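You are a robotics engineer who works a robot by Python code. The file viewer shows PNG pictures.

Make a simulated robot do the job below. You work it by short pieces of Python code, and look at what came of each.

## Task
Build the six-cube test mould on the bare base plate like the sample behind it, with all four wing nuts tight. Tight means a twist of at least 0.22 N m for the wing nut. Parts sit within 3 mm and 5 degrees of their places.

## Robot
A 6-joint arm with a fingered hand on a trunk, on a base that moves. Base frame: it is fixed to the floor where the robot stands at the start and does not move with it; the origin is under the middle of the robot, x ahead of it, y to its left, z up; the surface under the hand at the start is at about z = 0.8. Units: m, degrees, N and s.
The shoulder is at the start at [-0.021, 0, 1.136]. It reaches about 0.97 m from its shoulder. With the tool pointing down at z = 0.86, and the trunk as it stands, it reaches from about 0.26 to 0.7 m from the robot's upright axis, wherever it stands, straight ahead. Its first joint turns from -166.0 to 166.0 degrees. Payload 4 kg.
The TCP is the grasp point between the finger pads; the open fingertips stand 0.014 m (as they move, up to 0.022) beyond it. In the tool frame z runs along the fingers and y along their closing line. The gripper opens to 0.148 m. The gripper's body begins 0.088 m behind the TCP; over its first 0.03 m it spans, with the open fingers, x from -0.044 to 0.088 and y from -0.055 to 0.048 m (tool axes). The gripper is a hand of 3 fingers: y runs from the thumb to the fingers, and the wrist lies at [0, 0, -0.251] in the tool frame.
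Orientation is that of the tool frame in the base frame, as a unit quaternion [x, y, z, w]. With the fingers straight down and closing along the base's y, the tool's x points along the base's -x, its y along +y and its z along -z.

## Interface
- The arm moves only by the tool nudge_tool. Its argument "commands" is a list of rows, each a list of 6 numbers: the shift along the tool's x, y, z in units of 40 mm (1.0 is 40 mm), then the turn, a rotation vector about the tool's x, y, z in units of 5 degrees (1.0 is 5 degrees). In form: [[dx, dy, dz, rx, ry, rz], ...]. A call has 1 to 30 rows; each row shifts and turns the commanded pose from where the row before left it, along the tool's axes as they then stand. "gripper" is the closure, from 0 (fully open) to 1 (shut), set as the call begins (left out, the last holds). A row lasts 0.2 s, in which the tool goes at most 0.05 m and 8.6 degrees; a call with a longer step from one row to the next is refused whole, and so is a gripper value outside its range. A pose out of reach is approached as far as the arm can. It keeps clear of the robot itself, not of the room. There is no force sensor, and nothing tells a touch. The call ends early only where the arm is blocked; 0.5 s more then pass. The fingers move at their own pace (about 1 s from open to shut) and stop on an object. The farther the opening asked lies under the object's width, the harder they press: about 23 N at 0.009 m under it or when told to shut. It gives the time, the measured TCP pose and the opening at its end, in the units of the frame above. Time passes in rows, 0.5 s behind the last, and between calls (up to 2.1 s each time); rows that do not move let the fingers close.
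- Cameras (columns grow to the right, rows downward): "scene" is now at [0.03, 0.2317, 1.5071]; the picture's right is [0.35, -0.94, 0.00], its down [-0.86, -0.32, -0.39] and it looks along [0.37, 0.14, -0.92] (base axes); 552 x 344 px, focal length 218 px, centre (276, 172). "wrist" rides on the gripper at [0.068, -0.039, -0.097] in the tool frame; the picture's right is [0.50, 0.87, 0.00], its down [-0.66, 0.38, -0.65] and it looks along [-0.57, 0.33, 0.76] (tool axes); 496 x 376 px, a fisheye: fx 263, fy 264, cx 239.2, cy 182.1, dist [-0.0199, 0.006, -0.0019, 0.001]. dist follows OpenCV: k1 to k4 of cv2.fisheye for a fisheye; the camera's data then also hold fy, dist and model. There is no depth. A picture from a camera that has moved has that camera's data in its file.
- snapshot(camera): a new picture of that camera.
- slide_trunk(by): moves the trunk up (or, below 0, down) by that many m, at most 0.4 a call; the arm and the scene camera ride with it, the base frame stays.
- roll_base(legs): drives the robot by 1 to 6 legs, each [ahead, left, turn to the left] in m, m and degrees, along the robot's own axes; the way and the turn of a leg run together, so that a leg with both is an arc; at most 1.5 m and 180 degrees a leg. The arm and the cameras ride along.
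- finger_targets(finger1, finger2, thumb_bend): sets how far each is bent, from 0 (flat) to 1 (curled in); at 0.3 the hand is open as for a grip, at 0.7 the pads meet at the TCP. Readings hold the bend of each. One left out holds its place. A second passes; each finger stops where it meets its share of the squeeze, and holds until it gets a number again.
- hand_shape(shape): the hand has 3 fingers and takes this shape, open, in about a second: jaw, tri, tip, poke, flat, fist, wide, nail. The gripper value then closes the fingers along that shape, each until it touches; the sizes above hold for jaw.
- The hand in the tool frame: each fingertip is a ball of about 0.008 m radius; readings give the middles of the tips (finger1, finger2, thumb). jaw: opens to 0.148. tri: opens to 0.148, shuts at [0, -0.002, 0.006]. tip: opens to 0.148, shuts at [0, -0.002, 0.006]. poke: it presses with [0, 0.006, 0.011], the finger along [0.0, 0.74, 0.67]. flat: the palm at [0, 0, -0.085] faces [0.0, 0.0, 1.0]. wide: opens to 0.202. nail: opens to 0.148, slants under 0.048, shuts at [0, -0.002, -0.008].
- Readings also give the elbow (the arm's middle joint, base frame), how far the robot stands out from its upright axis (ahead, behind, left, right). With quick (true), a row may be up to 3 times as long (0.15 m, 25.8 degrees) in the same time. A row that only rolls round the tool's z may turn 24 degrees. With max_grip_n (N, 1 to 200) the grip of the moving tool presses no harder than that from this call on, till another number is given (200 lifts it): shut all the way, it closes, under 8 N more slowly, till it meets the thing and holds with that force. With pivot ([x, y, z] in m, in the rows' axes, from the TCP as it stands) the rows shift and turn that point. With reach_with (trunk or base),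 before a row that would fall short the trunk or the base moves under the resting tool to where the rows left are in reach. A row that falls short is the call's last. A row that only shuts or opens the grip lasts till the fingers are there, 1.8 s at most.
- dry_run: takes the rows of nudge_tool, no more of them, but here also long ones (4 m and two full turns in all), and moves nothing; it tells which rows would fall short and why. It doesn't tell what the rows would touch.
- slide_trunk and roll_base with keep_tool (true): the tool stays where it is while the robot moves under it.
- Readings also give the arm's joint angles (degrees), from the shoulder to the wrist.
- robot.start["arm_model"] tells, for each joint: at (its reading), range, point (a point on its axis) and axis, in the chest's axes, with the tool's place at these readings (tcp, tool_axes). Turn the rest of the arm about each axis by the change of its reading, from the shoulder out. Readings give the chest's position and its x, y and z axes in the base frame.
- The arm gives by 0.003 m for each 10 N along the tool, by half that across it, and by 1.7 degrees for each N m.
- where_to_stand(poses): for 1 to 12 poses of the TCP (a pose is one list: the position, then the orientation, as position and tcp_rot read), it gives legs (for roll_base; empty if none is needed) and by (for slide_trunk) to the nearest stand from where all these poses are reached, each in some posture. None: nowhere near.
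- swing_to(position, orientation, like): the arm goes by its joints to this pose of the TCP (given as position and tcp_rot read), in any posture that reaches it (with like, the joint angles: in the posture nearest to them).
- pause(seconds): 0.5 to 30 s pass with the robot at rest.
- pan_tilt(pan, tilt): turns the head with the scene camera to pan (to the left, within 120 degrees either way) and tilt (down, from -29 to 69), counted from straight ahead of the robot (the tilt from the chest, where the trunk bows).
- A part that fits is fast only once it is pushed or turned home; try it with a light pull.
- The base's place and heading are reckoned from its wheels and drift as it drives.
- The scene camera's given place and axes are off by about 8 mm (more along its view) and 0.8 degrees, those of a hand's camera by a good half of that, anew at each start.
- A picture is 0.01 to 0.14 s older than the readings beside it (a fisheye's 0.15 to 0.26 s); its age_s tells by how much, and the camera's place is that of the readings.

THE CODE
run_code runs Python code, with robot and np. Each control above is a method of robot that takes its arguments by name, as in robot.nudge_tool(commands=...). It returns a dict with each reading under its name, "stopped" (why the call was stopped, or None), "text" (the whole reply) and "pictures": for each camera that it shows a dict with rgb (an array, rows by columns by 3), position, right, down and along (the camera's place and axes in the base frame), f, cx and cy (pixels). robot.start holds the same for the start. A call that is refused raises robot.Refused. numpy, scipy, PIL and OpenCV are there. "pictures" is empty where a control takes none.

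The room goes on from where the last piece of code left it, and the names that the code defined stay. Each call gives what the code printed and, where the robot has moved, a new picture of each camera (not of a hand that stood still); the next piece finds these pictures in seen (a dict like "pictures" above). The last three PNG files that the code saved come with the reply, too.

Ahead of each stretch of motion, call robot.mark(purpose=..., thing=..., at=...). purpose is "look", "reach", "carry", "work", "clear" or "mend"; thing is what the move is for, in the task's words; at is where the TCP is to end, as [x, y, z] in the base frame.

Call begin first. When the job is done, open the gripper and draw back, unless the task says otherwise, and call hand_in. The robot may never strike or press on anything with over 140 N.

Request:
begin()

```text
The code runs in /workdir/runs/start0.
time_s: 0.0
position: [0.3799, -0.1527, 1.1778]
tcp_rot: [0.0, 1.0, 0.0, 0.0]
opening: 0.148
shape: jaw
bend: [0.3, 0.3, 0.3]
fingertips: [[0.0705, 0.0411, 0.0063], [-0.0704, 0.041, 0.0056], [-0.001, -0.0816, 0.0059]]
joint angles: [22.9, 1.4, 0.0, 100.5, 2.9, 71.7, -113.7]
elbow: [0.0669, -0.0186, 1.5022]
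trunk travel left (down, up): [-0.285, 0.032]
robot x, y, heading: [0.0024, 0.0018, 0.1]
stands out: [0.462, 0.27, 0.362, 0.26]
chest position: [-0.0514, 0.0003, 1.1409]
chest axes: [[0.9927, 0.0, -0.1208], [0.0, 1.0, 0.0], [0.1208, 0.0, 0.9927]]
head pan, tilt: [20.4, 66.9]
at 0 s; pictures: scene, wrist
```

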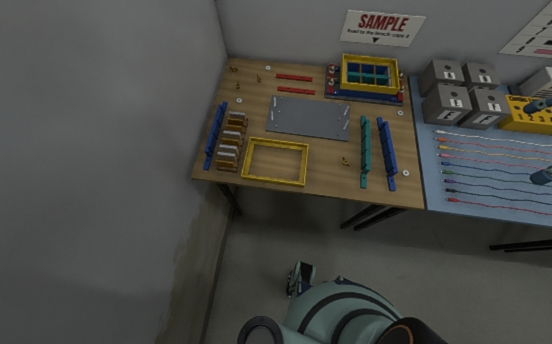

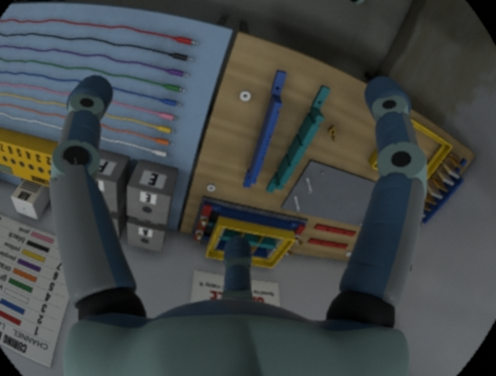

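```python
import cv2, json
from PIL import Image
s=robot.start
for k,v in s.items():
    if k not in('pictures',): print(k, v)
for c,p in s['pictures'].items():
    print(c,{k:v for k,v in p.items() if k!='rgb'})
def up(img,box,sc,name):
    x0,y0,x1,y1=box
    im=cv2.resize(img[y0:y1,x0:x1],None,fx=sc,fy=sc,interpolation=cv2.INTER_CUBIC)
    Image.fromarray(im).save(name)
up(s['pictures']['scene']['rgb'],(180,40,440,220),5,'a.png')
up(s['pictures']['wrist']['rgb'],(180,40,480,320),4,'b.png')
```

```text
stopped None
text time_s: 0.0
position: [0.3799, -0.1527, 1.1778]
tcp_rot: [0.0, 1.0, 0.0, 0.0]
opening: 0.148
shape: jaw
bend: [0.3, 0.3, 0.3]
fingertips: [[0.0705, 0.0411, 0.0063], [-0.0704, 0.041, 0.0056], [-0.001, -0.0816, 0.0059]]
joint angles: [22.9, 1.4, 0.0, 100.5, 2.9, 71.7, -113.7]
elbow: [0.0669, -0.0186, 1.5022]
trunk travel left (down, up): [-0.285, 0.032]
robot x, y, heading: [0.0024, 0.0018, 0.1]
stands out: [0.462, 0.27, 0.362, 0.26]
chest position: [-0.0514, 0.0003, 1.1409]
chest axes: [[0.9927, 0.0, -0.1208], [0.0, 1.0, 0.0], [0.1208, 0.0, 0.9927]]
head pan, tilt: [20.4, 66.9]
time_s 0.0
position [0.3799, -0.1527, 1.1778]
tcp_rot [0.0, 1.0, 0.0, 0.0]
opening 0.148
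shape jaw
bend [0.3, 0.3, 0.3]
fingertips [[0.0705, 0.0411, 0.0063], [-0.0704, 0.041, 0.0056], [-0.001, -0.0816, 0.0059]]
joint angles [22.9, 1.4, 0.0, 100.5, 2.9, 71.7, -113.7]
elbow [0.0669, -0.0186, 1.5022]
trunk travel left (down, up) [-0.285, 0.032]
robot x, y, heading [0.0024, 0.0018, 0.1]
stands out [0.462, 0.27, 0.362, 0.26]
chest position [-0.0514, 0.0003, 1.1409]
chest axes [[0.9927, 0.0, -0.1208], [0.0, 1.0, 0.0], [0.1208, 0.0, 0.9927]]
head pan, tilt [20.4, 66.9]
arm_model {'at': [22.91, 1.42, 0.0, 100.49, 2.85, 71.7, -113.65], 'range': [[-164.0, 164.0], [-84.0, 118.0], [0.0, 0.0], [2.0, 147.0], [-164.0, 164.0], [-115.0, 115.0], [-172.0, 172.0]], 'point': [[0.03, 0.0, -0.1675], [0.03, 0.0, 0.0], [0.0326, -0.0011, 0.1123], [0.0736, -0.0184, 0.3733], [0.1805, -0.0636, 0.3877], [0.3923, -0.1531, 0.3392], [0.4008, -0.1531, 0.2697]], 'axis': [[0.0, 0.0, -1.0], [0.3892, 0.9211, 0.0], [0.0, 0.0, 0.0], [0.3892, 0.9211, 0.0], [0.9013, -0.3808, -0.2064], [0.3982, 0.916, 0.0487], [0.1211, 0.0001, -0.9926]], 'slides': [False, False, False, False, False, False, False], 'tcp': [0.4226, -0.1531, 0.0904], 'tool_axes': [[-0.9926, -0.0001, -0.1211], [-0.0001, 1.0, 0.0001], [0.1211, 0.0001, -0.9926]]}
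scene {'position': array([0.03  , 0.2317, 1.5071]), 'right': array([ 0.3492, -0.937 ,  0.    ]), 'down': array([-0.8622, -0.3213, -0.3917]), 'along': array([ 0.367 ,  0.1368, -0.9201]), 'f': 217.7, 'cx': 276.0, 'cy': 172.0, 'age_s': 0.127}
wrist {'position': array([ 0.3136, -0.1904,  1.2762]), 'right': array([-4.992e-01,  8.665e-01,  5.000e-04]), 'down': array([0.6544, 0.3766, 0.6556]), 'along': array([ 0.5679,  0.3276, -0.7551]), 'f': 263.0, 'cx': 239.2, 'cy': 182.1, 'fy': 264.0, 'dist': array([-0.0199,  0.006 , -0.0019,  0.001 ]), 'model': 'fisheye', 'age_s': 0.212}
at 0 s; pictures: a.png, b.png
```

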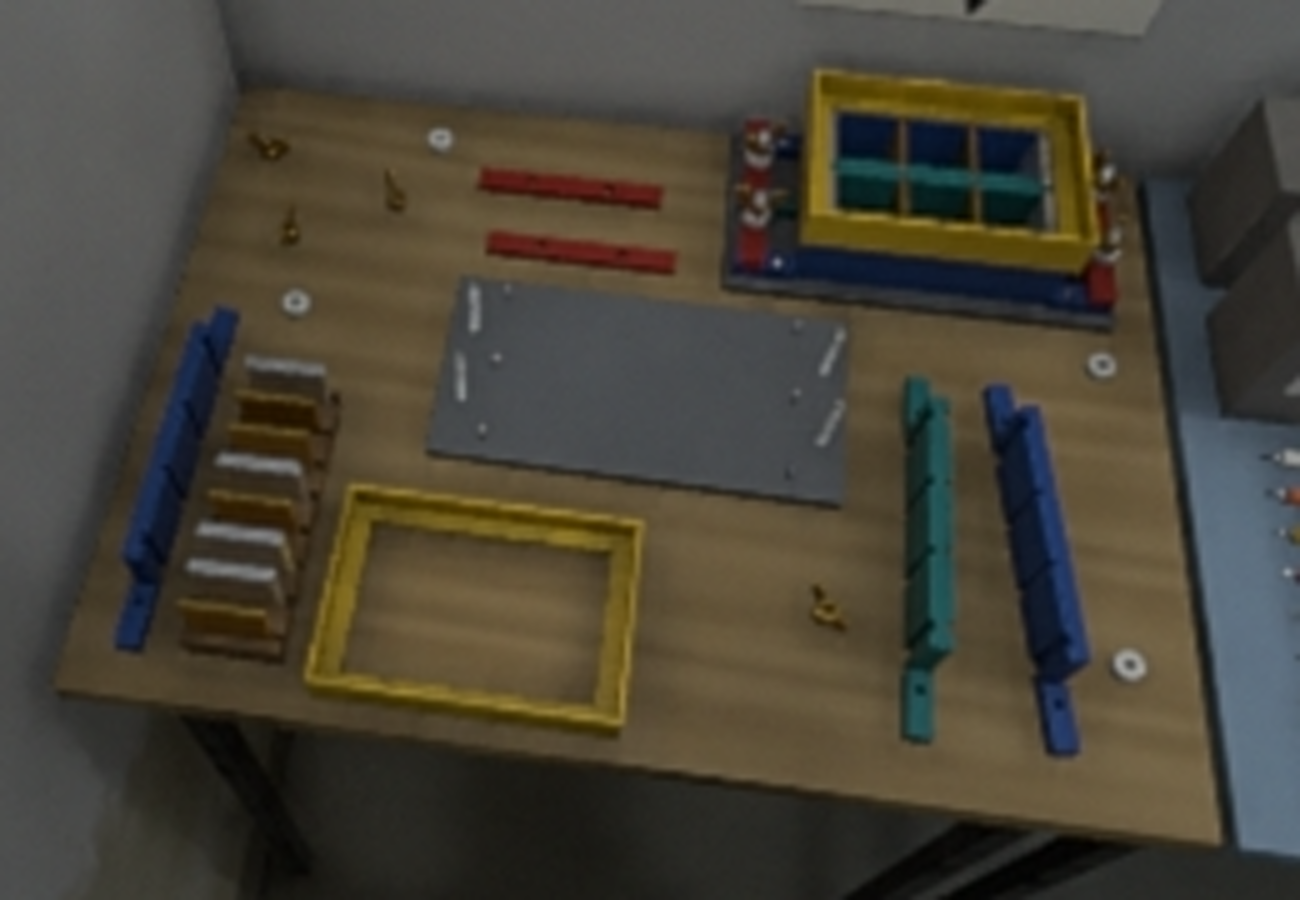

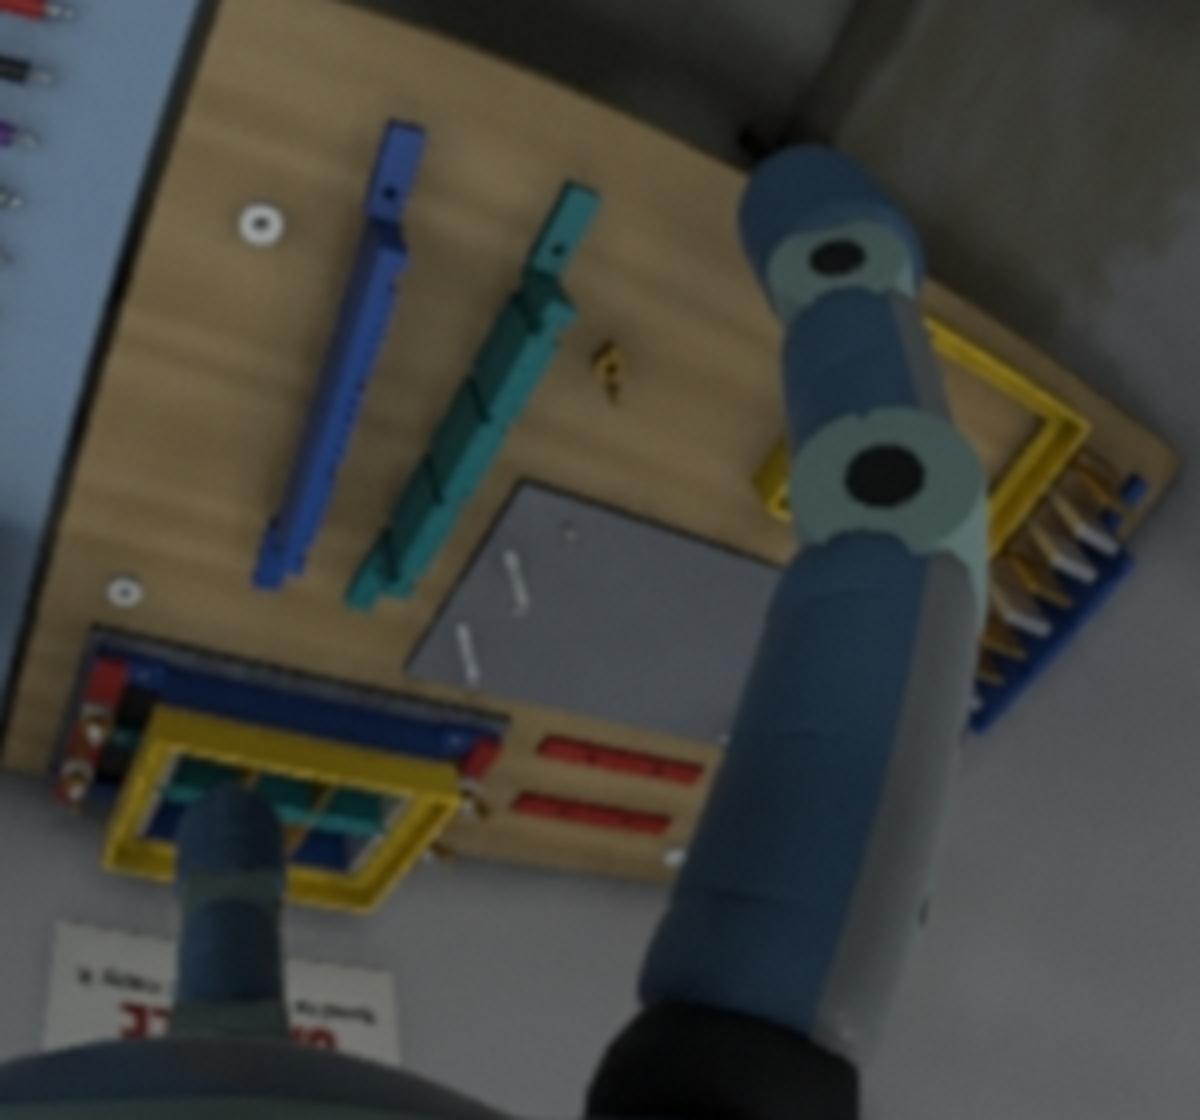

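```python
from scipy.spatial.transform import Rotation as Rot
np.set_printoptions(precision=4,suppress=True,linewidth=150)
def camR(p): return np.stack([p['right'],p['down'],p['along']],1)
def proj(p,P):
    P=np.asarray(P,float); q=(P-p['position'])@camR(p)
    if p.get('model')=='fisheye':
        r=np.hypot(q[...,0],q[...,1]); th=np.arctan2(r,q[...,2]); k=p['dist']
        td=th*(1+k[0]*th**2+k[1]*th**4+k[2]*th**6+k[3]*th**8)
        s=td/np.maximum(r,1e-12)
        return np.stack([p['cx']+p['f']*q[...,0]*s,p['cy']+p['fy']*q[...,1]*s],-1)
    z=np.maximum(q[...,2],1e-6)
    return np.stack([p['cx']+p['f']*q[...,0]/z,p['cy']+p['f']*q[...,1]/z],-1)
def ray(p,uv):
    uv=np.asarray(uv,float)
    if p.get('model')=='fisheye':
        a=(uv[...,0]-p['cx'])/p['f']; b=(uv[...,1]-p['cy'])/p['fy']; td=np.hypot(a,b); th=td.copy(); k=p['dist']
        for i in range(12): th=td/(1+k[0]*th**2+k[1]*th**4+k[2]*th**6+k[3]*th**8)
        s=np.sin(th)/np.maximum(td,1e-12)
        d=np.stack([a*s,b*s,np.cos(th)],-1)
    else:
        d=np.stack([(uv[...,0]-p['cx'])/p['f'],(uv[...,1]-p['cy'])/p['f'],np.ones(uv.shape[:-1])],-1)
    d=d@camR(p).T
    return d/np.linalg.norm(d,axis=-1,keepdims=True)
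def onz(p,uv,z):
    d=ray(p,uv); t=(z-p['position'][2])/d[...,2]
    return p['position']+d*t[...,None]
def tri(obs):
    A=np.zeros((3,3));b=np.zeros(3)
    for p,uv in obs:
        d=ray(p,uv);M=np.eye(3)-np.outer(d,d);A+=M;b+=M@p['position']
    X=np.linalg.solve(A,b)
    return X,[proj(p,X)-np.array(uv) for p,uv in obs]
def topview(p,xr,yr,z,res=0.001,name=None,grid=0.05,gain=1.3):
    xs=np.arange(xr[1],xr[0],-res); ys=np.arange(yr[1],yr[0],-res)
    X,Y=np.meshgrid(xs,ys,indexing='ij')
    uv=proj(p,np.stack([X,Y,np.full_like(X,z)],-1)).astype(np.float32)
    im=cv2.remap(p['rgb'],uv[...,0],uv[...,1],cv2.INTER_CUBIC)
    im=np.clip(im.astype(float)*gain,0,255).astype(np.uint8)
    if grid:
        ov=im.copy()
        for x in np.arange(np.ceil(xr[0]/grid)*grid,xr[1],grid):
            r=int(round((xr[1]-x)/res)); cv2.line(ov,(0,r),(im.shape[1],r),(255,255,255),1)
        for y in np.arange(np.ceil(yr[0]/grid)*grid,yr[1],grid):
            c=int(round((yr[1]-y)/res)); cv2.line(ov,(c,0),(c,im.shape[0]),(255,255,255),1)
        im=cv2.addWeighted(im,0.78,ov,0.22,0)
        for x in np.arange(np.ceil(xr[0]/grid)*grid,xr[1],grid):
            r=int(round((xr[1]-x)/res)); cv2.putText(im,'%.3f'%x,(2,r-2),0,0.4,(255,255,0),1)
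        for y in np.arange(np.ceil(yr[0]/grid)*grid,yr[1],grid):
            c=int(round((yr[1]-y)/res)); cv2.putText(im,'%.3f'%y,(c+2,12),0,0.4,(255,255,0),1)
    if name: Image.fromarray(im).save(name)
    return im
S0=s['pictures']['scene']; W0=s['pictures']['wrist']
def A(x,y): return (180+(x+.5)/5-.5,40+(y+.5)/5-.5)
def B(x,y): return (180+(x+.5)/4-.5,40+(y+.5)/4-.5)
for n,a,b in [('washer',(1128,664),(261,225)),('washer2',(1101,365),(124,592)),('washer3',(440,139),(676,858)),('platecorner',(841,503),(523,481)),('tealhole',(920,690),(559,249)),('bluehole',(1059,705),(390,192)),('pin',(789,470),(570,531))]:
    print(n,tri([(S0,A(*a)),(W0,B(*b))]))
topview(S0,(0.25,0.85),(-0.25,0.75),0.8,0.0008,'a.png')
topview(W0,(0.25,0.85),(-0.25,0.75),0.8,0.0008,'b.png');
```

```text
washer (array([ 0.4702, -0.087 ,  0.8066]), [array([-0.0648, -1.1837]), array([ 0.2734, -2.1354])])
washer2 (array([ 0.7227, -0.0356,  0.8016]), [array([-0.1281,  0.3716]), array([-0.1523,  0.5674])])
washer3 (array([0.7938, 0.5576, 0.7774]), [array([-0.0452,  0.2776]), array([-0.0833,  0.2845])])
platecorner (array([0.5341, 0.1282, 0.7932]), [array([ 0.0137, -0.2252]), array([ 0.0727, -0.3664])])
tealhole (array([0.4025, 0.0451, 0.8034]), [array([-0.0916, -1.4679]), array([ 0.3825, -2.5052])])
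bluehole (array([ 0.4225, -0.0451,  0.8087]), [array([-0.1467, -1.5815]), array([ 0.3581, -2.8256])])
pin (array([0.5442, 0.1731, 0.8001]), [array([ 0.0233, -0.2654]), array([ 0.0882, -0.4178])])
at 0 s; pictures: a.png, b.png
```

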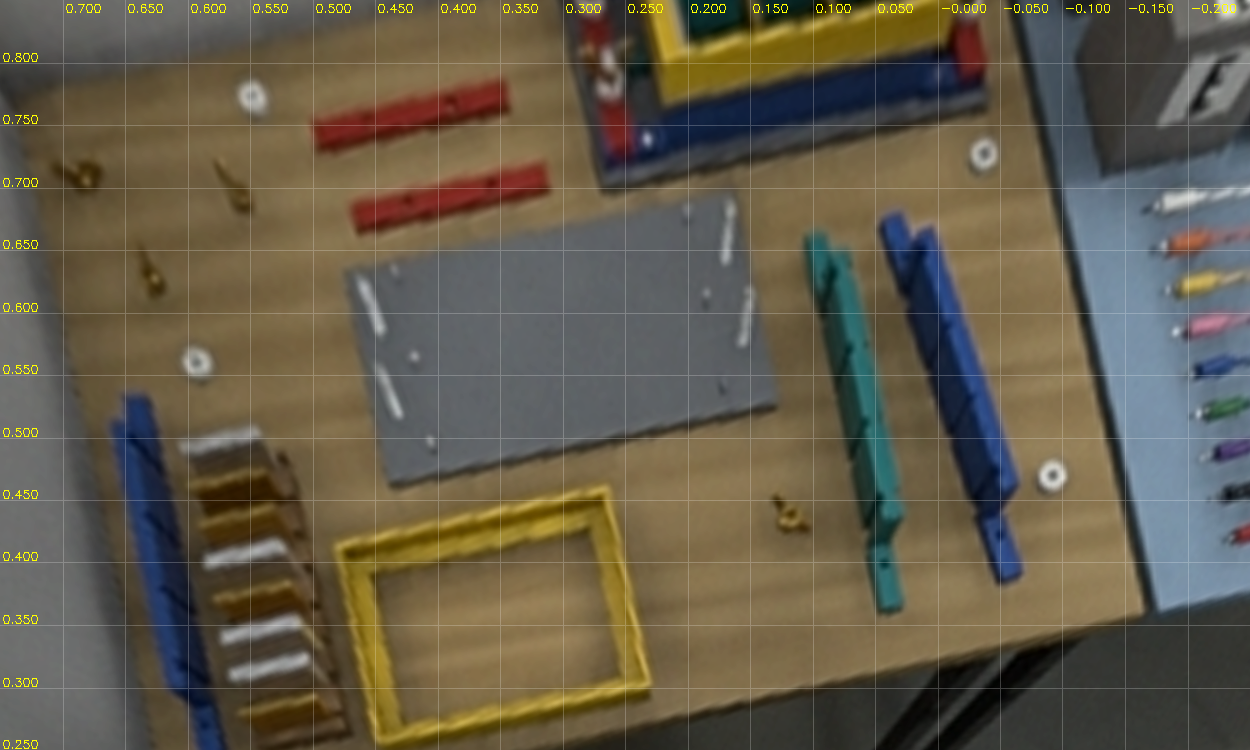

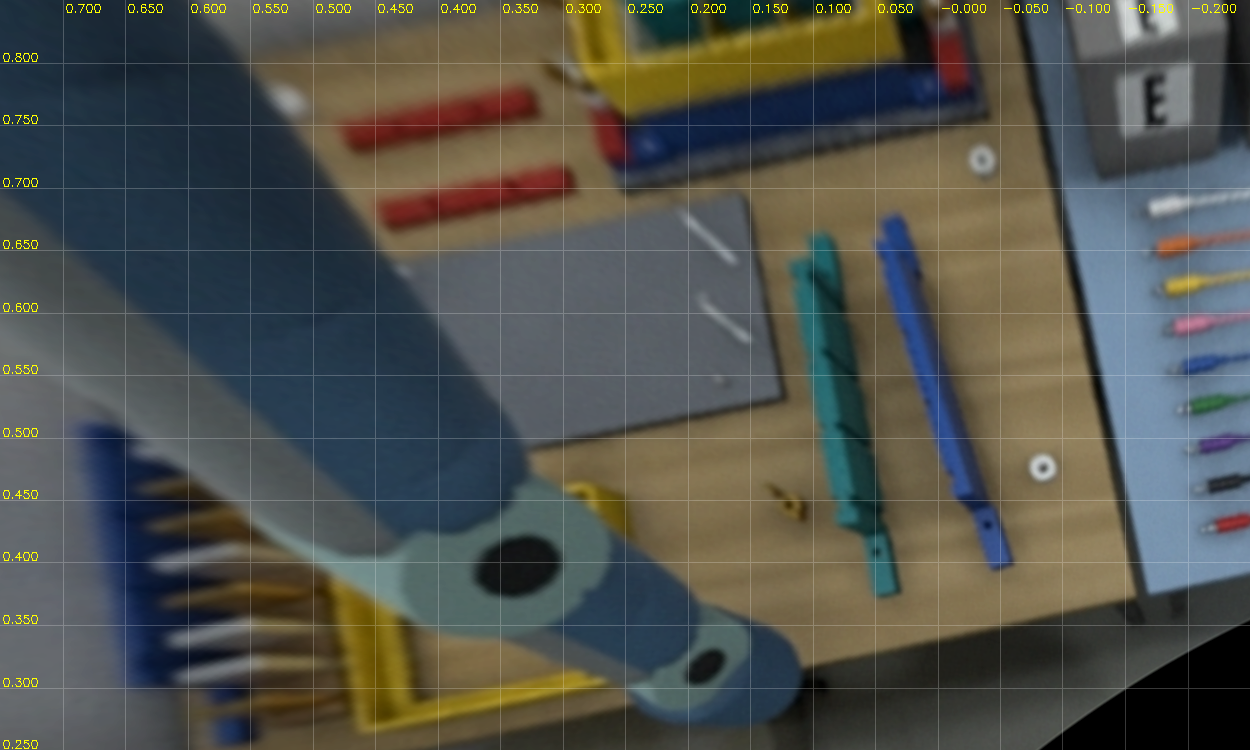

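```python
topview(S0,(-0.5,1.0),(-0.8,1.0),0.0,0.0016,'a.png',grid=0.1,gain=1.8)
up(S0['rgb'],(0,0,552,344),2.5,'b.png')
th=np.radians(11.8)
def uv2xy(u,v): return np.array([u*np.cos(th)-v*np.sin(th),u*np.sin(th)+v*np.cos(th)])
def Rdown(yaw):
    # yaw: degrees about base z, from the start orientation
    return Rot.from_euler('z',yaw,degrees=True)*Rot.from_quat([0,1,0,0])
pts={'nutFL':(0.71,0.68),'washFL':(0.77,0.55),'washR':(0.725,-0.035),'washR2':(0.47,-0.09),'blueL':(0.38,0.615),'collar':(0.35,0.35),'plate':(0.58,0.30),'bar':(0.76,0.42)}
for k,v in pts.items():
    print(k,robot.where_to_stand(poses=[[v[0],v[1],0.81]+list(Rdown(12).as_quat())]))
print(robot.where_to_stand(poses=[[v[0],v[1],0.81]+list(Rdown(12).as_quat()) for v in pts.values()]))
print(robot.where_to_stand(poses=[[v[0],v[1],0.81]+list(Rdown(12).as_quat()) for v in pts.values()]+[[v[0],v[1],0.95]+list(Rdown(12).as_quat()) for v in list(pts.values())[:3]]))
```

```text
nutFL {'stopped': None, 'text': 'legs: [[0.3, 0.225, 0.0], [0.0, 0.0, 15.0]]\nby: -0.2', 'legs': [[0.3, 0.225, 0.0], [0.0, 0.0, 15.0]], 'by': -0.2, 'pictures': {}}
washFL {'stopped': None, 'text': 'legs: [[0.3, 0.225, 0.0], [0.0, 0.0, 15.0]]\nby: -0.2', 'legs': [[0.3, 0.225, 0.0], [0.0, 0.0, 15.0]], 'by': -0.2, 'pictures': {}}
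washR {'stopped': None, 'text': 'legs: [[0.225, 0.15, 0.0]]\nby: -0.1', 'legs': [[0.225, 0.15, 0.0]], 'by': -0.1, 'pictures': {}}
washR2 {'stopped': None, 'text': 'legs: []\nby: 0.0', 'legs': [], 'by': 0.0, 'pictures': {}}
blueL {'stopped': None, 'text': 'legs: [[0.075, 0.15, 0.0]]\nby: 0.0', 'legs': [[0.075, 0.15, 0.0]], 'by': 0.0, 'pictures': {}}
collar {'stopped': None, 'text': 'legs: []\nby: 0.0', 'legs': [], 'by': 0.0, 'pictures': {}}
plate {'stopped': None, 'text': 'legs: [[0.075, 0.075, 0.0]]\nby: 0.0', 'legs': [[0.075, 0.075, 0.0]], 'by': 0.0, 'pictures': {}}
bar {'stopped': None, 'text': 'legs: [[0.3, 0.225, 0.0], [0.0, 0.0, 15.0]]\nby: -0.2', 'legs': [[0.3, 0.225, 0.0], [0.0, 0.0, 15.0]], 'by': -0.2, 'pictures': {}}
{'stopped': None, 'text': 'legs: None\nby: None', 'legs': None, 'by': None, 'pictures': {}}
{'stopped': None, 'text': 'legs: None\nby: None', 'legs': None, 'by': None, 'pictures': {}}
at 0 s; pictures: scene, wrist, a.png, b.png
```

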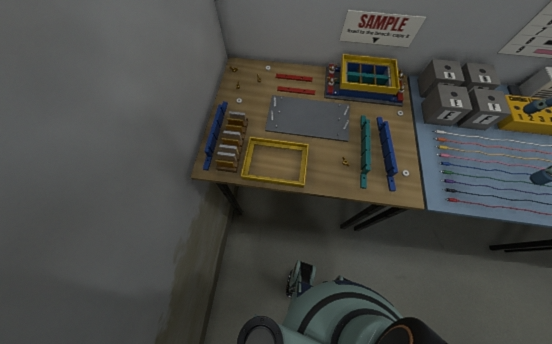

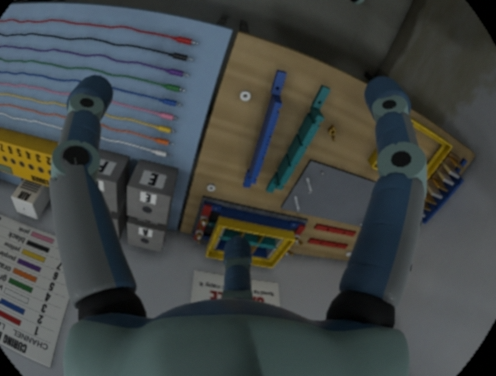

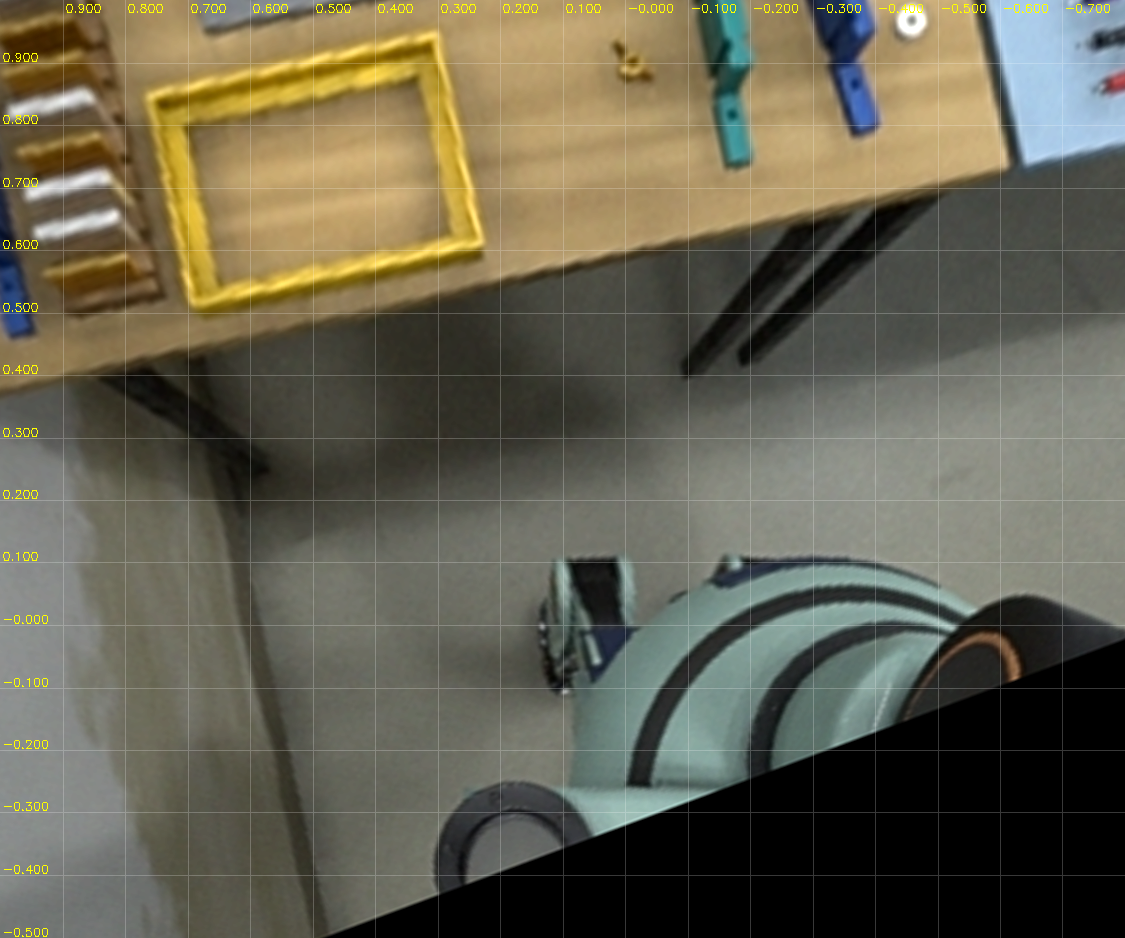

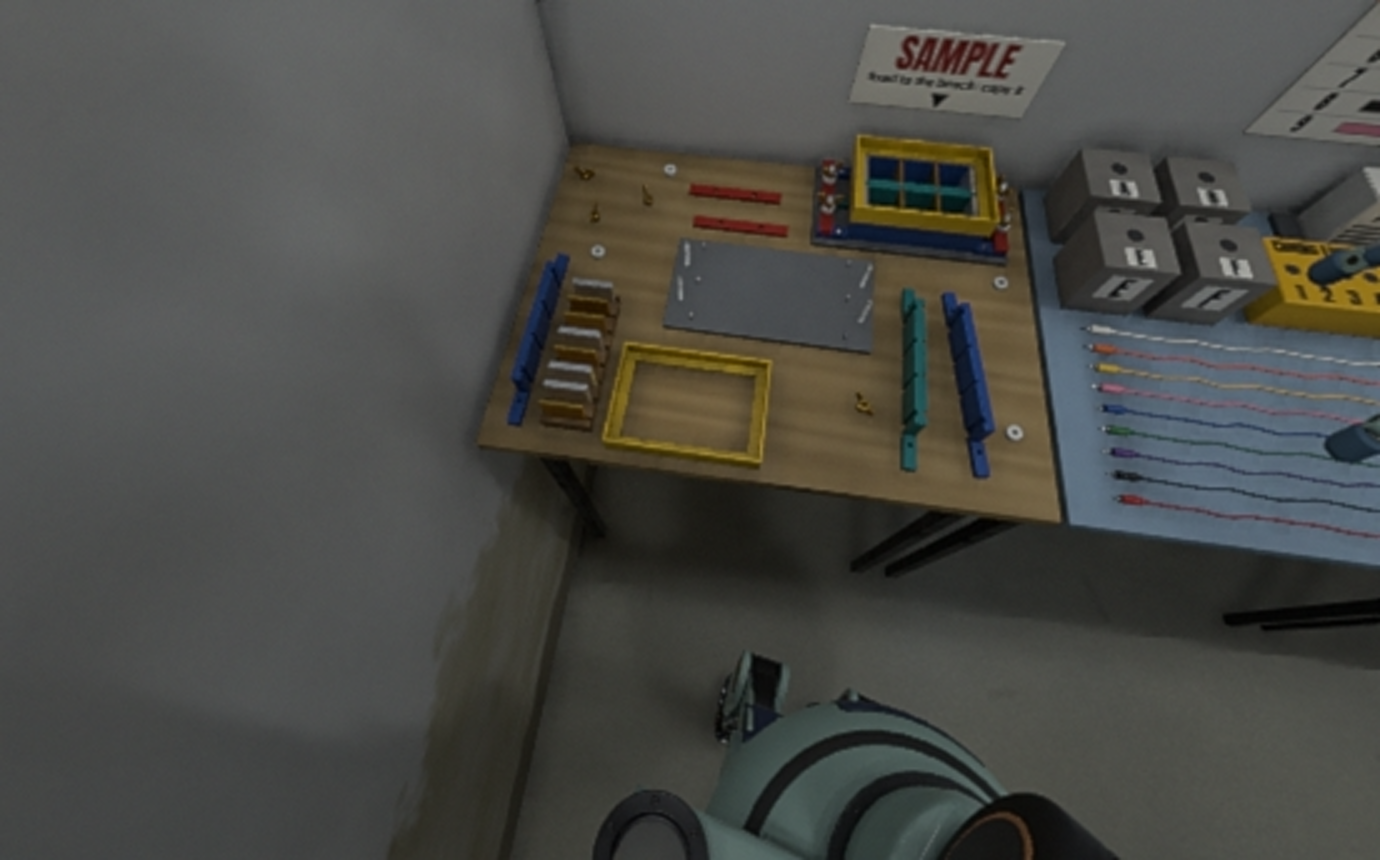

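```python
cur={'p':np.array(s['position']),'R':Rot.from_quat(s['tcp_rot'])}
def rows_one(p0,R0,p1,R1):
    d=R0.inv().apply(np.array(p1)-p0)/0.04
    r=(R0.inv()*R1).as_rotvec(degrees=True)/5
    return list(d)+list(r)
for x in (0.2,0.24,0.68,0.72,0.76,0.8,0.85,0.9):
    r=robot.dry_run(commands=[rows_one(cur['p'],cur['R'],[x,0,0.81],Rdown(0))])
    print(x,r['text'])
```

```text
0.2 would fall short: row 1 (row 1: joint 3 at its end (1 is at the shoulder); short by 0.127 m and 0.0 degrees; the last pose is in reach with the trunk moved by -0.25 m; with reach_with the robot looks for a place from which the rows are in reach)
fingertips at the last pose, as now bent (base frame): [[0.129, 0.041, 0.805], [0.271, 0.041, 0.805], [0.2, -0.082, 0.805]]
0.24 would fall short: row 1 (row 1: joint 3 at its end (1 is at the shoulder); short by 0.036 m and 0.0 degrees; the last pose is in reach with the trunk moved by -0.1 m; with reach_with the robot looks for a place from which the rows are in reach)
fingertips at the last pose, as now bent (base frame): [[0.169, 0.041, 0.805], [0.311, 0.041, 0.805], [0.24, -0.082, 0.805]]
0.68 every row is in reach
fingertips at the last pose, as now bent (base frame): [[0.609, 0.041, 0.805], [0.751, 0.041, 0.805], [0.68, -0.082, 0.805]]
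0.72 would fall short: row 1 (row 1: the arm is stretched; short by 0.029 m and 0.0 degrees; no clear posture reaches the last pose from here; it does with the base 0.1 m ahead and 0.0 to the left; it does with the tool turned by [21.0, -21.0, 0.0] degrees about the base axes; with reach_with the robot looks for a place from which the rows are in reach)
fingertips at the last pose, as now bent (base frame): [[0.649, 0.041, 0.805], [0.791, 0.041, 0.805], [0.72, -0.082, 0.805]]
0.76 would fall short: row 1 (row 1: the arm is stretched; short by 0.082 m and 0.0 degrees; no clear posture reaches the last pose from here; it does with the base 0.2 m ahead and 0.0 to the left; it does with the tool turned by [0.0, -30.0, 0.0] degrees about the base axes; with reach_with the robot looks for a place from which the rows are in reach)
fingertips at the last pose, as now bent (base frame): [[0.689, 0.041, 0.805], [0.831, 0.041, 0.805], [0.76, -0.082, 0.805]]
0.8 would fall short: row 1 (row 1: the arm is stretched; short by 0.133 m and 0.0 degrees; no clear posture reaches the last pose from here; it does with the base 0.2 m ahead and 0.0 to the left; with reach_with the robot looks for a place from which the rows are in reach)
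fingertips at the last pose, as now bent (base frame): [[0.729, 0.041, 0.805], [0.871, 0.041, 0.805], [0.8, -0.082, 0.805]]
0.85 would fall short: row 1 (row 1: the arm is stretched; short by 0.196 m and 0.0 degrees; no clear posture reaches the last pose from here; it does with the base 0.3 m ahead and 0.0 to the left; with reach_with the robot looks for a place from which the rows are in reach)
fingertips at the last pose, as now bent (base frame): [[0.779, 0.041, 0.805], [0.921, 0.041, 0.805], [0.85, -0.082, 0.805]]
0.9 would fall short: row 1 (row 1: the arm is stretched; short by 0.254 m and 0.0 degrees; no clear posture reaches the last pose from here; it does with the base 0.3 m ahead and 0.0 to the left; with reach_with the robot looks for a place from which the rows are in reach)
fingertips at the last pose, as now bent (base frame): [[0.829, 0.041, 0.805], [0.971, 0.041, 0.805], [0.9, -0.082, 0.805]]
at 0 s; pictures: scene, wrist
```

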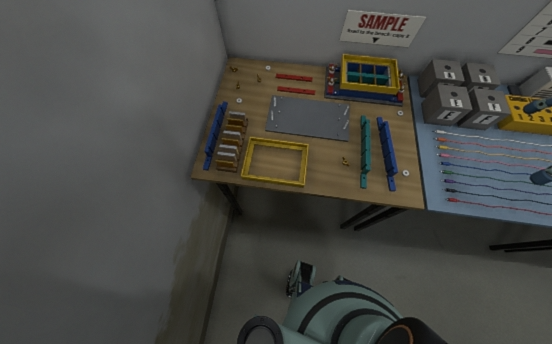

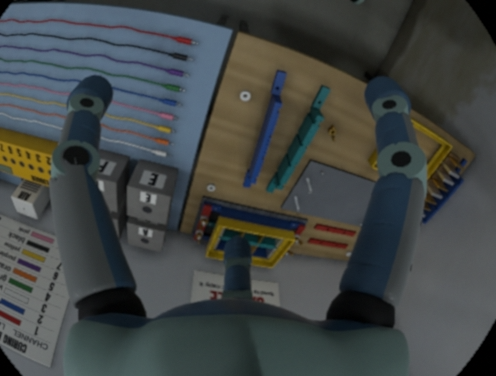

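```python
def xy2uv(x,y): return np.array([x*np.cos(th)+y*np.sin(th),-x*np.sin(th)+y*np.cos(th)])
st=np.array([0.205,0.18])
tests={'blueL':((0.38,0.615),0.84,[0,180]),'rack1':((0.28,0.52),0.84,[90,-90]),'rack8':((0.48,0.56),0.84,[90,-90]),'blueR':((0.535,0.0),0.84,[0,180]),'plate':((0.58,0.30),0.85,[90,-90]),'nutFL':((0.71,0.68),0.81,[0]),'washFL':((0.77,0.55),0.81,[0]),'nut1':((0.44,0.12),0.81,[0]),'collar':((0.355,0.35),0.82,[90]),'collarfar':((0.43,0.37),0.82,[90])}
for k,(xy,z,yaws) in tests.items():
    q=xy2uv(*xy)-st
    for yw in yaws:
        p1=np.array([q[0],q[1],z]);
        rows=[rows_one(cur['p'],cur['R'],p1+[0,0,0.15],Rdown(yw*0.999)),rows_one(p1+[0,0,0.15],Rdown(yw*0.999),p1,Rdown(yw*0.999))]
        print(k,q.round(3),yw,robot.dry_run(commands=rows)['text'].split('\n')[0][:260])
```

```text
blueL [0.293 0.344] 0 every row is in reach
blueL [0.293 0.344] 180 would fall short: row 1, 2 (row 1: joint 6 at its end (1 is at the shoulder); short by 0.204 m and 69.0 degrees; another posture of the arm reaches the last pose; with reach_with the robot looks for a place from which the rows are in reach)
rack1 [0.175 0.272] 90 would fall short: row 2 (row 2: the arm would meet the robot's body; short by 0.134 m and 0.0 degrees; another posture of the arm reaches the last pose; with reach_with the robot looks for a place from which the rows are in reach)
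rack1 [0.175 0.272] -90 would fall short: row 2 (row 2: the arm would meet the robot's body; short by 0.134 m and 0.0 degrees; another posture of the arm reaches the last pose; with reach_with the robot looks for a place from which the rows are in reach)
rack8 [0.379 0.27 ] 90 every row is in reach
rack8 [0.379 0.27 ] -90 every row is in reach
blueR [ 0.319 -0.289] 0 every row is in reach
blueR [ 0.319 -0.289] 180 would fall short: row 1, 2 (row 1: joint 6 at its end (1 is at the shoulder); short by 0.17 m and 127.0 degrees; another posture of the arm reaches the last pose; with reach_with the robot looks for a place from which the rows are in reach)
plate [ 0.424 -0.005] 90 would fall short: row 1, 2 (row 1: joint 6 at its end (1 is at the shoulder); short by 0.02 m and 9.0 degrees; no clear posture reaches the last pose from here; it does with the base 0.071 m ahead and 0.071 to the left; it does with the tool turned by [0.0, -1
plate [ 0.424 -0.005] -90 every row is in reach
nutFL [0.629 0.34 ] 0 would fall short: row 1, 2 (row 1: the arm is stretched; short by 0.019 m and 0.0 degrees; no clear posture reaches the last pose from here; it does with the base 0.1 m ahead and 0.0 to the left; it does with the tool turned by [21.0, -21.0, 0.0] degrees about
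washFL [0.661 0.201] 0 every row is in reach
nut1 [ 0.25  -0.153] 0 every row is in reach
collar [0.214 0.09 ] 90 would fall short: row 1, 2 (row 1: joint 3 at its end (1 is at the shoulder); short by 0.031 m and 8.0 degrees; the last pose is in reach with the trunk moved by -0.15 m; with reach_with the robot looks for a place from which the rows are in reach)
collarfar [0.292 0.094] 90 every row is in reach
at 0 s; pictures: scene, wrist
```

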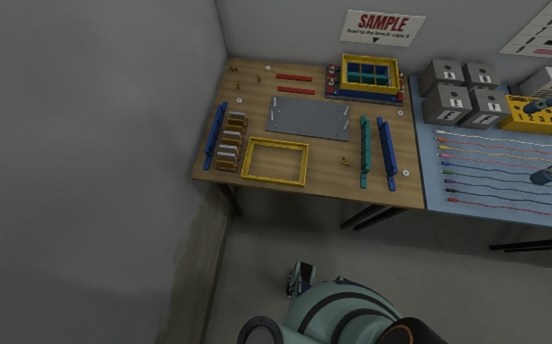

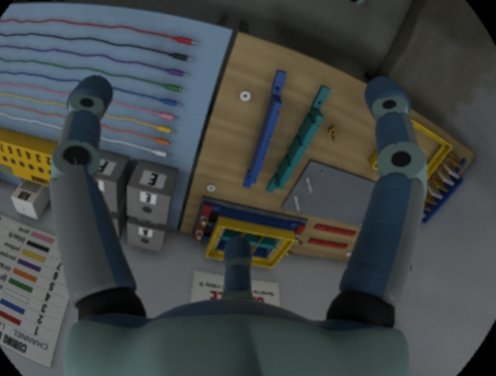

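```python
def rot2(a): a=np.radians(a); return np.array([[np.cos(a),-np.sin(a)],[np.sin(a),np.cos(a)]])
tests={'blueL':((0.38,0.615),0.84,[0,-180]),'rack1':((0.28,0.52),0.83,[90,-90]),'rack4':((0.37,0.54),0.83,[-90]),'rack8':((0.48,0.56),0.84,[-90]),'blueR':((0.535,0.0),0.84,[0,-180]),'plate':((0.58,0.30),0.85,[-90,-270]),'nutFL':((0.71,0.68),0.81,[0]),'washFL':((0.77,0.55),0.81,[0]),'washR':((0.725,-0.035),0.81,[-90]),'nut1':((0.44,0.12),0.81,[-90])}
def rows_lin(p0,y0,p1,y1,n=3):
    out=[]
    for i in range(n):
        a,b=i/n,(i+1)/n
        out.append(rows_one(p0+(p1-p0)*a,Rdown(y0+(y1-y0)*a),p0+(p1-p0)*b,Rdown(y0+(y1-y0)*b)))
    return out
for st,dh in [((0.205,0.18),20),((0.205,0.18),30)]:
  print('---',st,dh)
  for k,(xy,z,yaws) in tests.items():
    q=rot2(-dh)@(xy2uv(*xy)-st)
    for yw in yaws:
        p1=np.array([q[0],q[1],z]);
        rows=rows_lin(cur['p'],0,p1+[0,0,0.13],yw-dh)+rows_lin(p1+[0,0,0.13],yw-dh,p1,yw-dh,1)
        print(k,q.round(3),yw,robot.dry_run(commands=rows)['text'].split('\n')[0][:170])
```

```text
--- (0.205, 0.18) 20
blueL [0.393 0.223] 0 every row is in reach
blueL [0.393 0.223] -180 every row is in reach
rack1 [0.258 0.195] 90 every row is in reach
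rack1 [0.258 0.195] -90 every row is in reach
rack4 [0.345 0.165] -90 every row is in reach
rack8 [0.449 0.124] -90 every row is in reach
blueR [ 0.2   -0.381] 0 every row is in reach
blueR [ 0.2   -0.381] -180 every row is in reach
plate [ 0.397 -0.15 ] -90 every row is in reach
plate [ 0.397 -0.15 ] -270 would fall short: row 3, 4 (row 3: joint 6 at its end (1 is at the shoulder); short by 0.002 m and 3.0 degrees; no clear posture reaches the last pose from here; it does 
nutFL [0.708 0.105] 0 would fall short: row 3, 4 (row 3: the arm is stretched; short by 0.019 m and 1.0 degrees; no clear posture reaches the last pose from here; it does with the base 0.1 m a
washFL [ 0.69  -0.037] 0 every row is in reach
washR [ 0.344 -0.511] -90 every row is in reach
nut1 [ 0.183 -0.229] -90 every row is in reach
--- (0.205, 0.18) 30
blueL [0.426 0.152] 0 every row is in reach
blueL [0.426 0.152] -180 every row is in reach
rack1 [0.288 0.148] 90 every row is in reach
rack1 [0.288 0.148] -90 every row is in reach
rack4 [0.368 0.103] -90 every row is in reach
rack8 [0.464 0.044] -90 every row is in reach
blueR [ 0.131 -0.41 ] 0 every row is in reach
blueR [ 0.131 -0.41 ] -180 every row is in reach
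plate [ 0.365 -0.216] -90 every row is in reach
plate [ 0.365 -0.216] -270 every row is in reach
nutFL [ 0.715 -0.02 ] 0 would fall short: row 3, 4 (row 3: the arm is stretched; short by 0.019 m and 1.0 degrees; no clear posture reaches the last pose from here; it does with the base 0.1 m a
washFL [ 0.673 -0.157] 0 every row is in reach
washR [ 0.25  -0.563] -90 every row is in reach
nut1 [ 0.14  -0.257] -90 every row is in reach
at 0 s; pictures: scene, wrist
```

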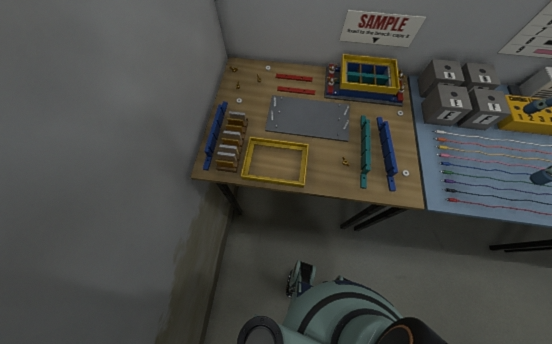

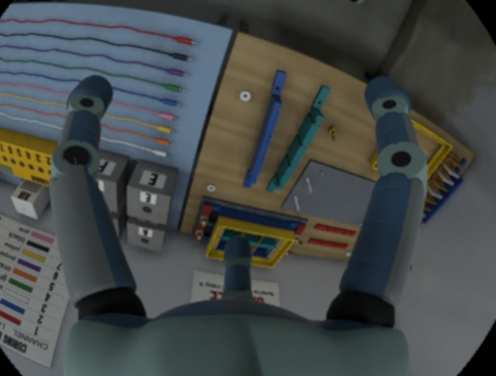

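```python
robot.mark(purpose='look',thing='base plate and sample',at=list(cur['p']))
r=robot.pan_tilt(pan=-42,tilt=62)
print(r['text'])
S1=r['pictures']['scene']
print({k:v for k,v in S1.items() if k!='rgb'})
topview(S1,(-0.4,0.6),(-0.6,0.6),0.8,0.0012,'a.png',grid=0.1,gain=1.8);
```

```text
time_s: 1.7
position: [0.3799, -0.1526, 1.1778]
tcp_rot: [0.0, 1.0, 0.0, 0.0]
opening: 0.148
shape: jaw
bend: [0.3, 0.3, 0.3]
fingertips: [[0.0705, 0.0411, 0.0063], [-0.0704, 0.041, 0.0056], [-0.001, -0.0816, 0.0059]]
joint angles: [22.9, 1.4, 0.0, 100.5, 2.9, 71.7, -113.7]
elbow: [0.0669, -0.0186, 1.5022]
trunk travel left (down, up): [-0.285, 0.032]
robot x, y, heading: [0.0024, 0.0018, 0.1]
stands out: [0.462, 0.27, 0.345, 0.26]
chest position: [-0.0514, 0.0003, 1.1409]
chest axes: [[0.9927, 0.0, -0.1208], [0.0, 1.0, 0.0], [0.1208, 0.0, 0.9927]]
head pan, tilt: [-42.0, 62.0]
Traceback (most recent call last):
  File "code7", line 5, in <module>
    S1=r['pictures']['scene']
       ~~~~~~~~~~~~~^^^^^^^^^
KeyError: 'scene'
at 2 s; pictures: scene, wrist
```

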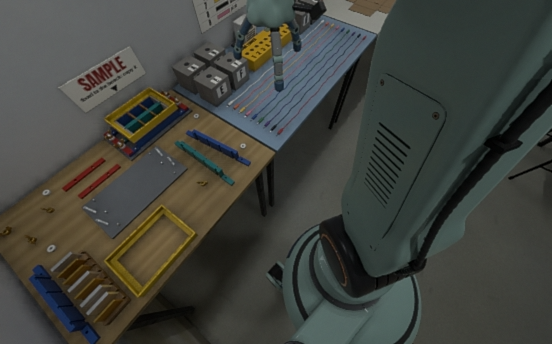

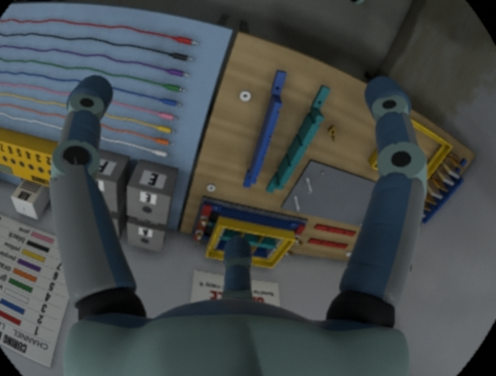

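```python
S1=seen['scene']
print({k:v for k,v in S1.items() if k!='rgb'})
topview(S1,(-0.4,0.85),(-0.6,0.8),0.8,0.0012,'a.png',grid=0.1,gain=1.8);
up(S1['rgb'],(0,60,300,344),4,'b.png')
```

```text
{'position': array([0.023 , 0.1637, 1.5128]), 'right': array([-0.6687, -0.7435,  0.    ]), 'down': array([-0.6566,  0.5905, -0.4692]), 'along': array([ 0.3489, -0.3138, -0.8831]), 'f': 217.7, 'cx': 276.0, 'cy': 172.0, 'age_s': 0.096}
at 2 s; pictures: a.png, b.png
```

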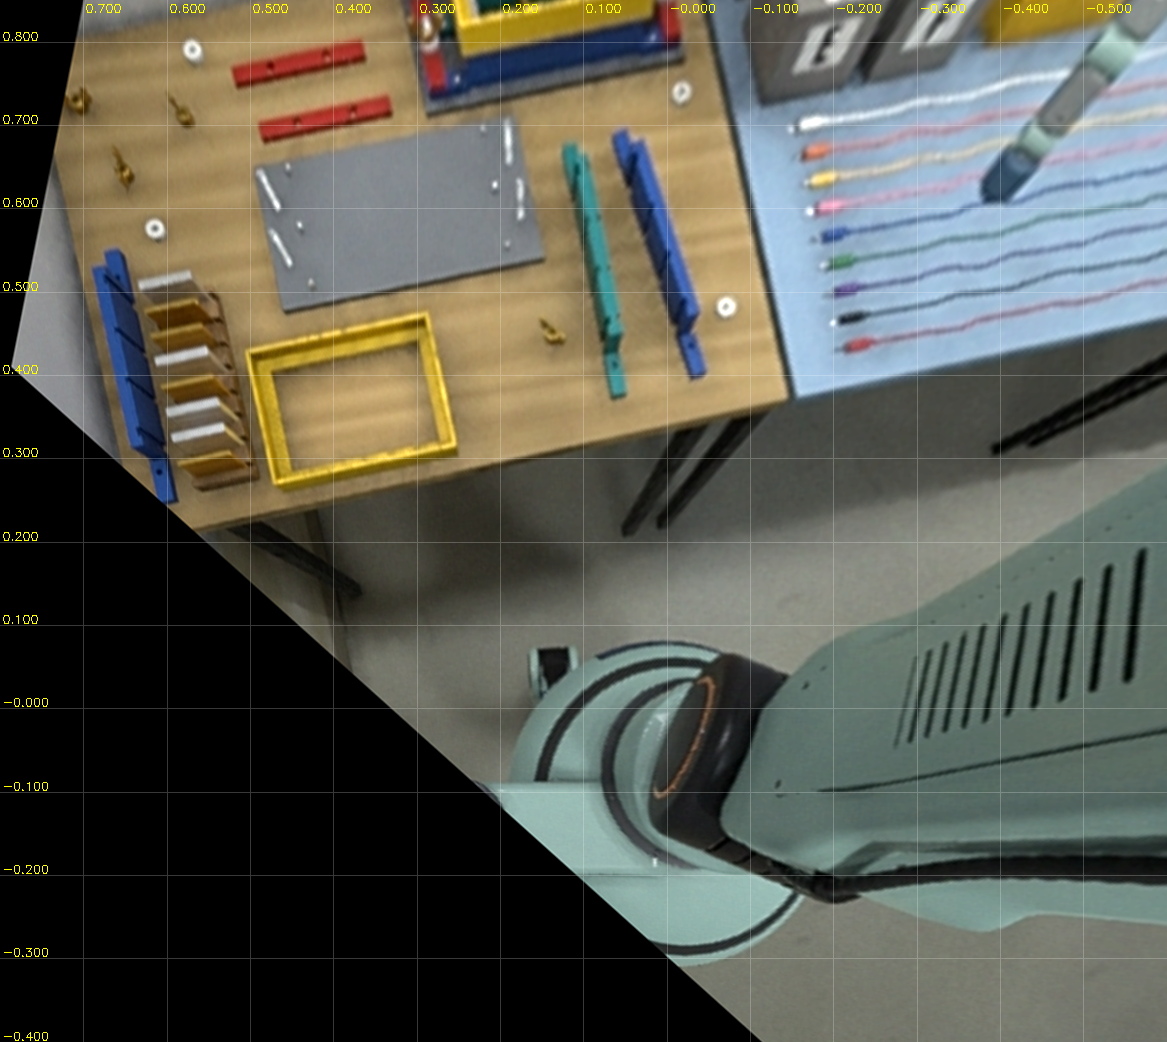

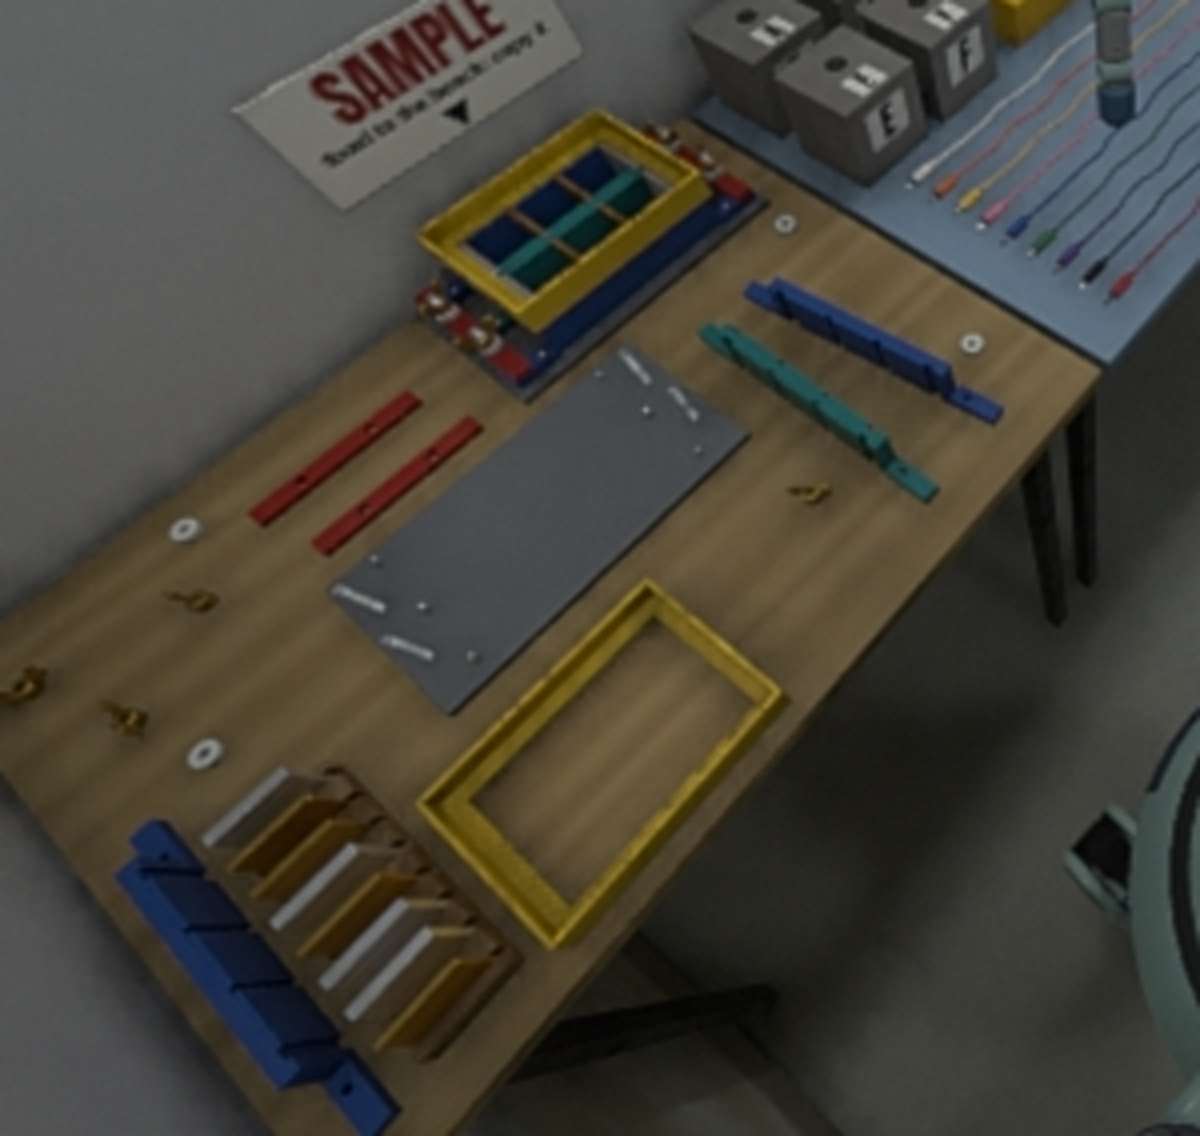

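```python
PICS=[]  # (tag, camera, picture, tcp position, tcp quaternion)
def upd(r):
    cur['p']=np.array(r['position']); cur['R']=Rot.from_quat(r['tcp_rot']); cur['r']=r
def brief(r):
    print({k:r[k] for k in ('stopped','time_s','position','tcp_rot','opening','bend','joint angles','robot x, y, heading') if k in r})
robot.mark(purpose='reach',thing='stand at the bench for the mould parts',at=[0.566,0.289,1.178])
r=robot.roll_base(legs=[[0.140,0.151,31.7]])
upd(r); print(r['text']); print(r['pictures'].keys())
```

```text
time_s: 4.0
position: [0.4982, 0.2481, 1.179]
tcp_rot: [-0.267, 0.964, 0.0, 0.0]
opening: 0.148
shape: jaw
bend: [0.3, 0.3, 0.3]
fingertips: [[0.0705, 0.0411, 0.0063], [-0.0704, 0.041, 0.0056], [-0.001, -0.0816, 0.0059]]
joint angles: [22.9, 1.4, 0.0, 100.5, 2.9, 71.7, -113.7]
elbow: [0.1608, 0.2013, 1.5045]
trunk travel left (down, up): [-0.285, 0.032]
robot x, y, heading: [0.094, 0.1825, 31.2]
stands out: [0.463, 0.27, 0.346, 0.26]
chest position: [0.05, 0.1555, 1.1408]
chest axes: [[0.8498, 0.5131, -0.1209], [-0.5169, 0.856, -0.0002], [0.1034, 0.0627, 0.9927]]
head pan, tilt: [-42.0, 62.0]
dict_keys([])
at 4 s; pictures: scene, wrist
```

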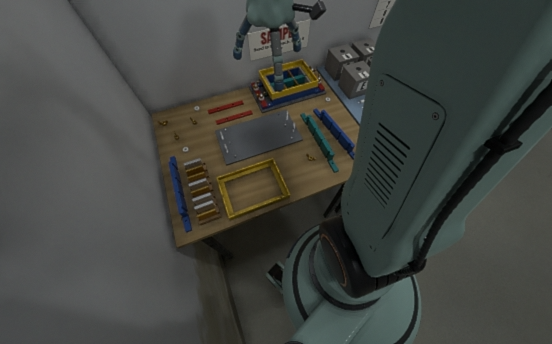

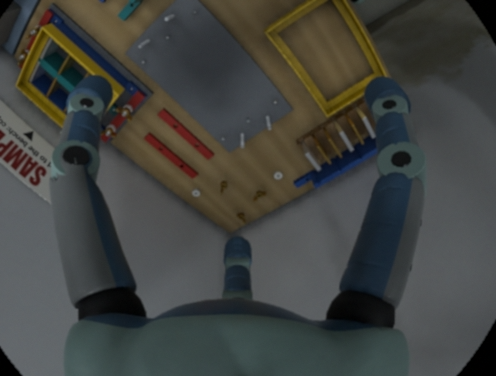

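```python
S2=seen['scene']; W2=seen['wrist']
def topuv(p,ur,vr,z,res=0.001,name=None,grid=0.05,gain=1.4):
    q=dict(p); Rz=Rot.from_euler('z',-th).as_matrix()
    for k in('position','right','down','along'): q[k]=Rz@p[k]
    return topview(q,ur,vr,z,res,name,grid,gain)
topuv(S2,(-0.2,0.95),(-0.3,0.75),0.8,0.001,'a.png',grid=0.05,gain=1.7);
topuv(W2,(0.25,0.98),(-0.3,0.7),0.8,0.0008,'b.png',grid=0.05,gain=1.7);
```

```text
at 4 s; pictures: a.png, b.png
```

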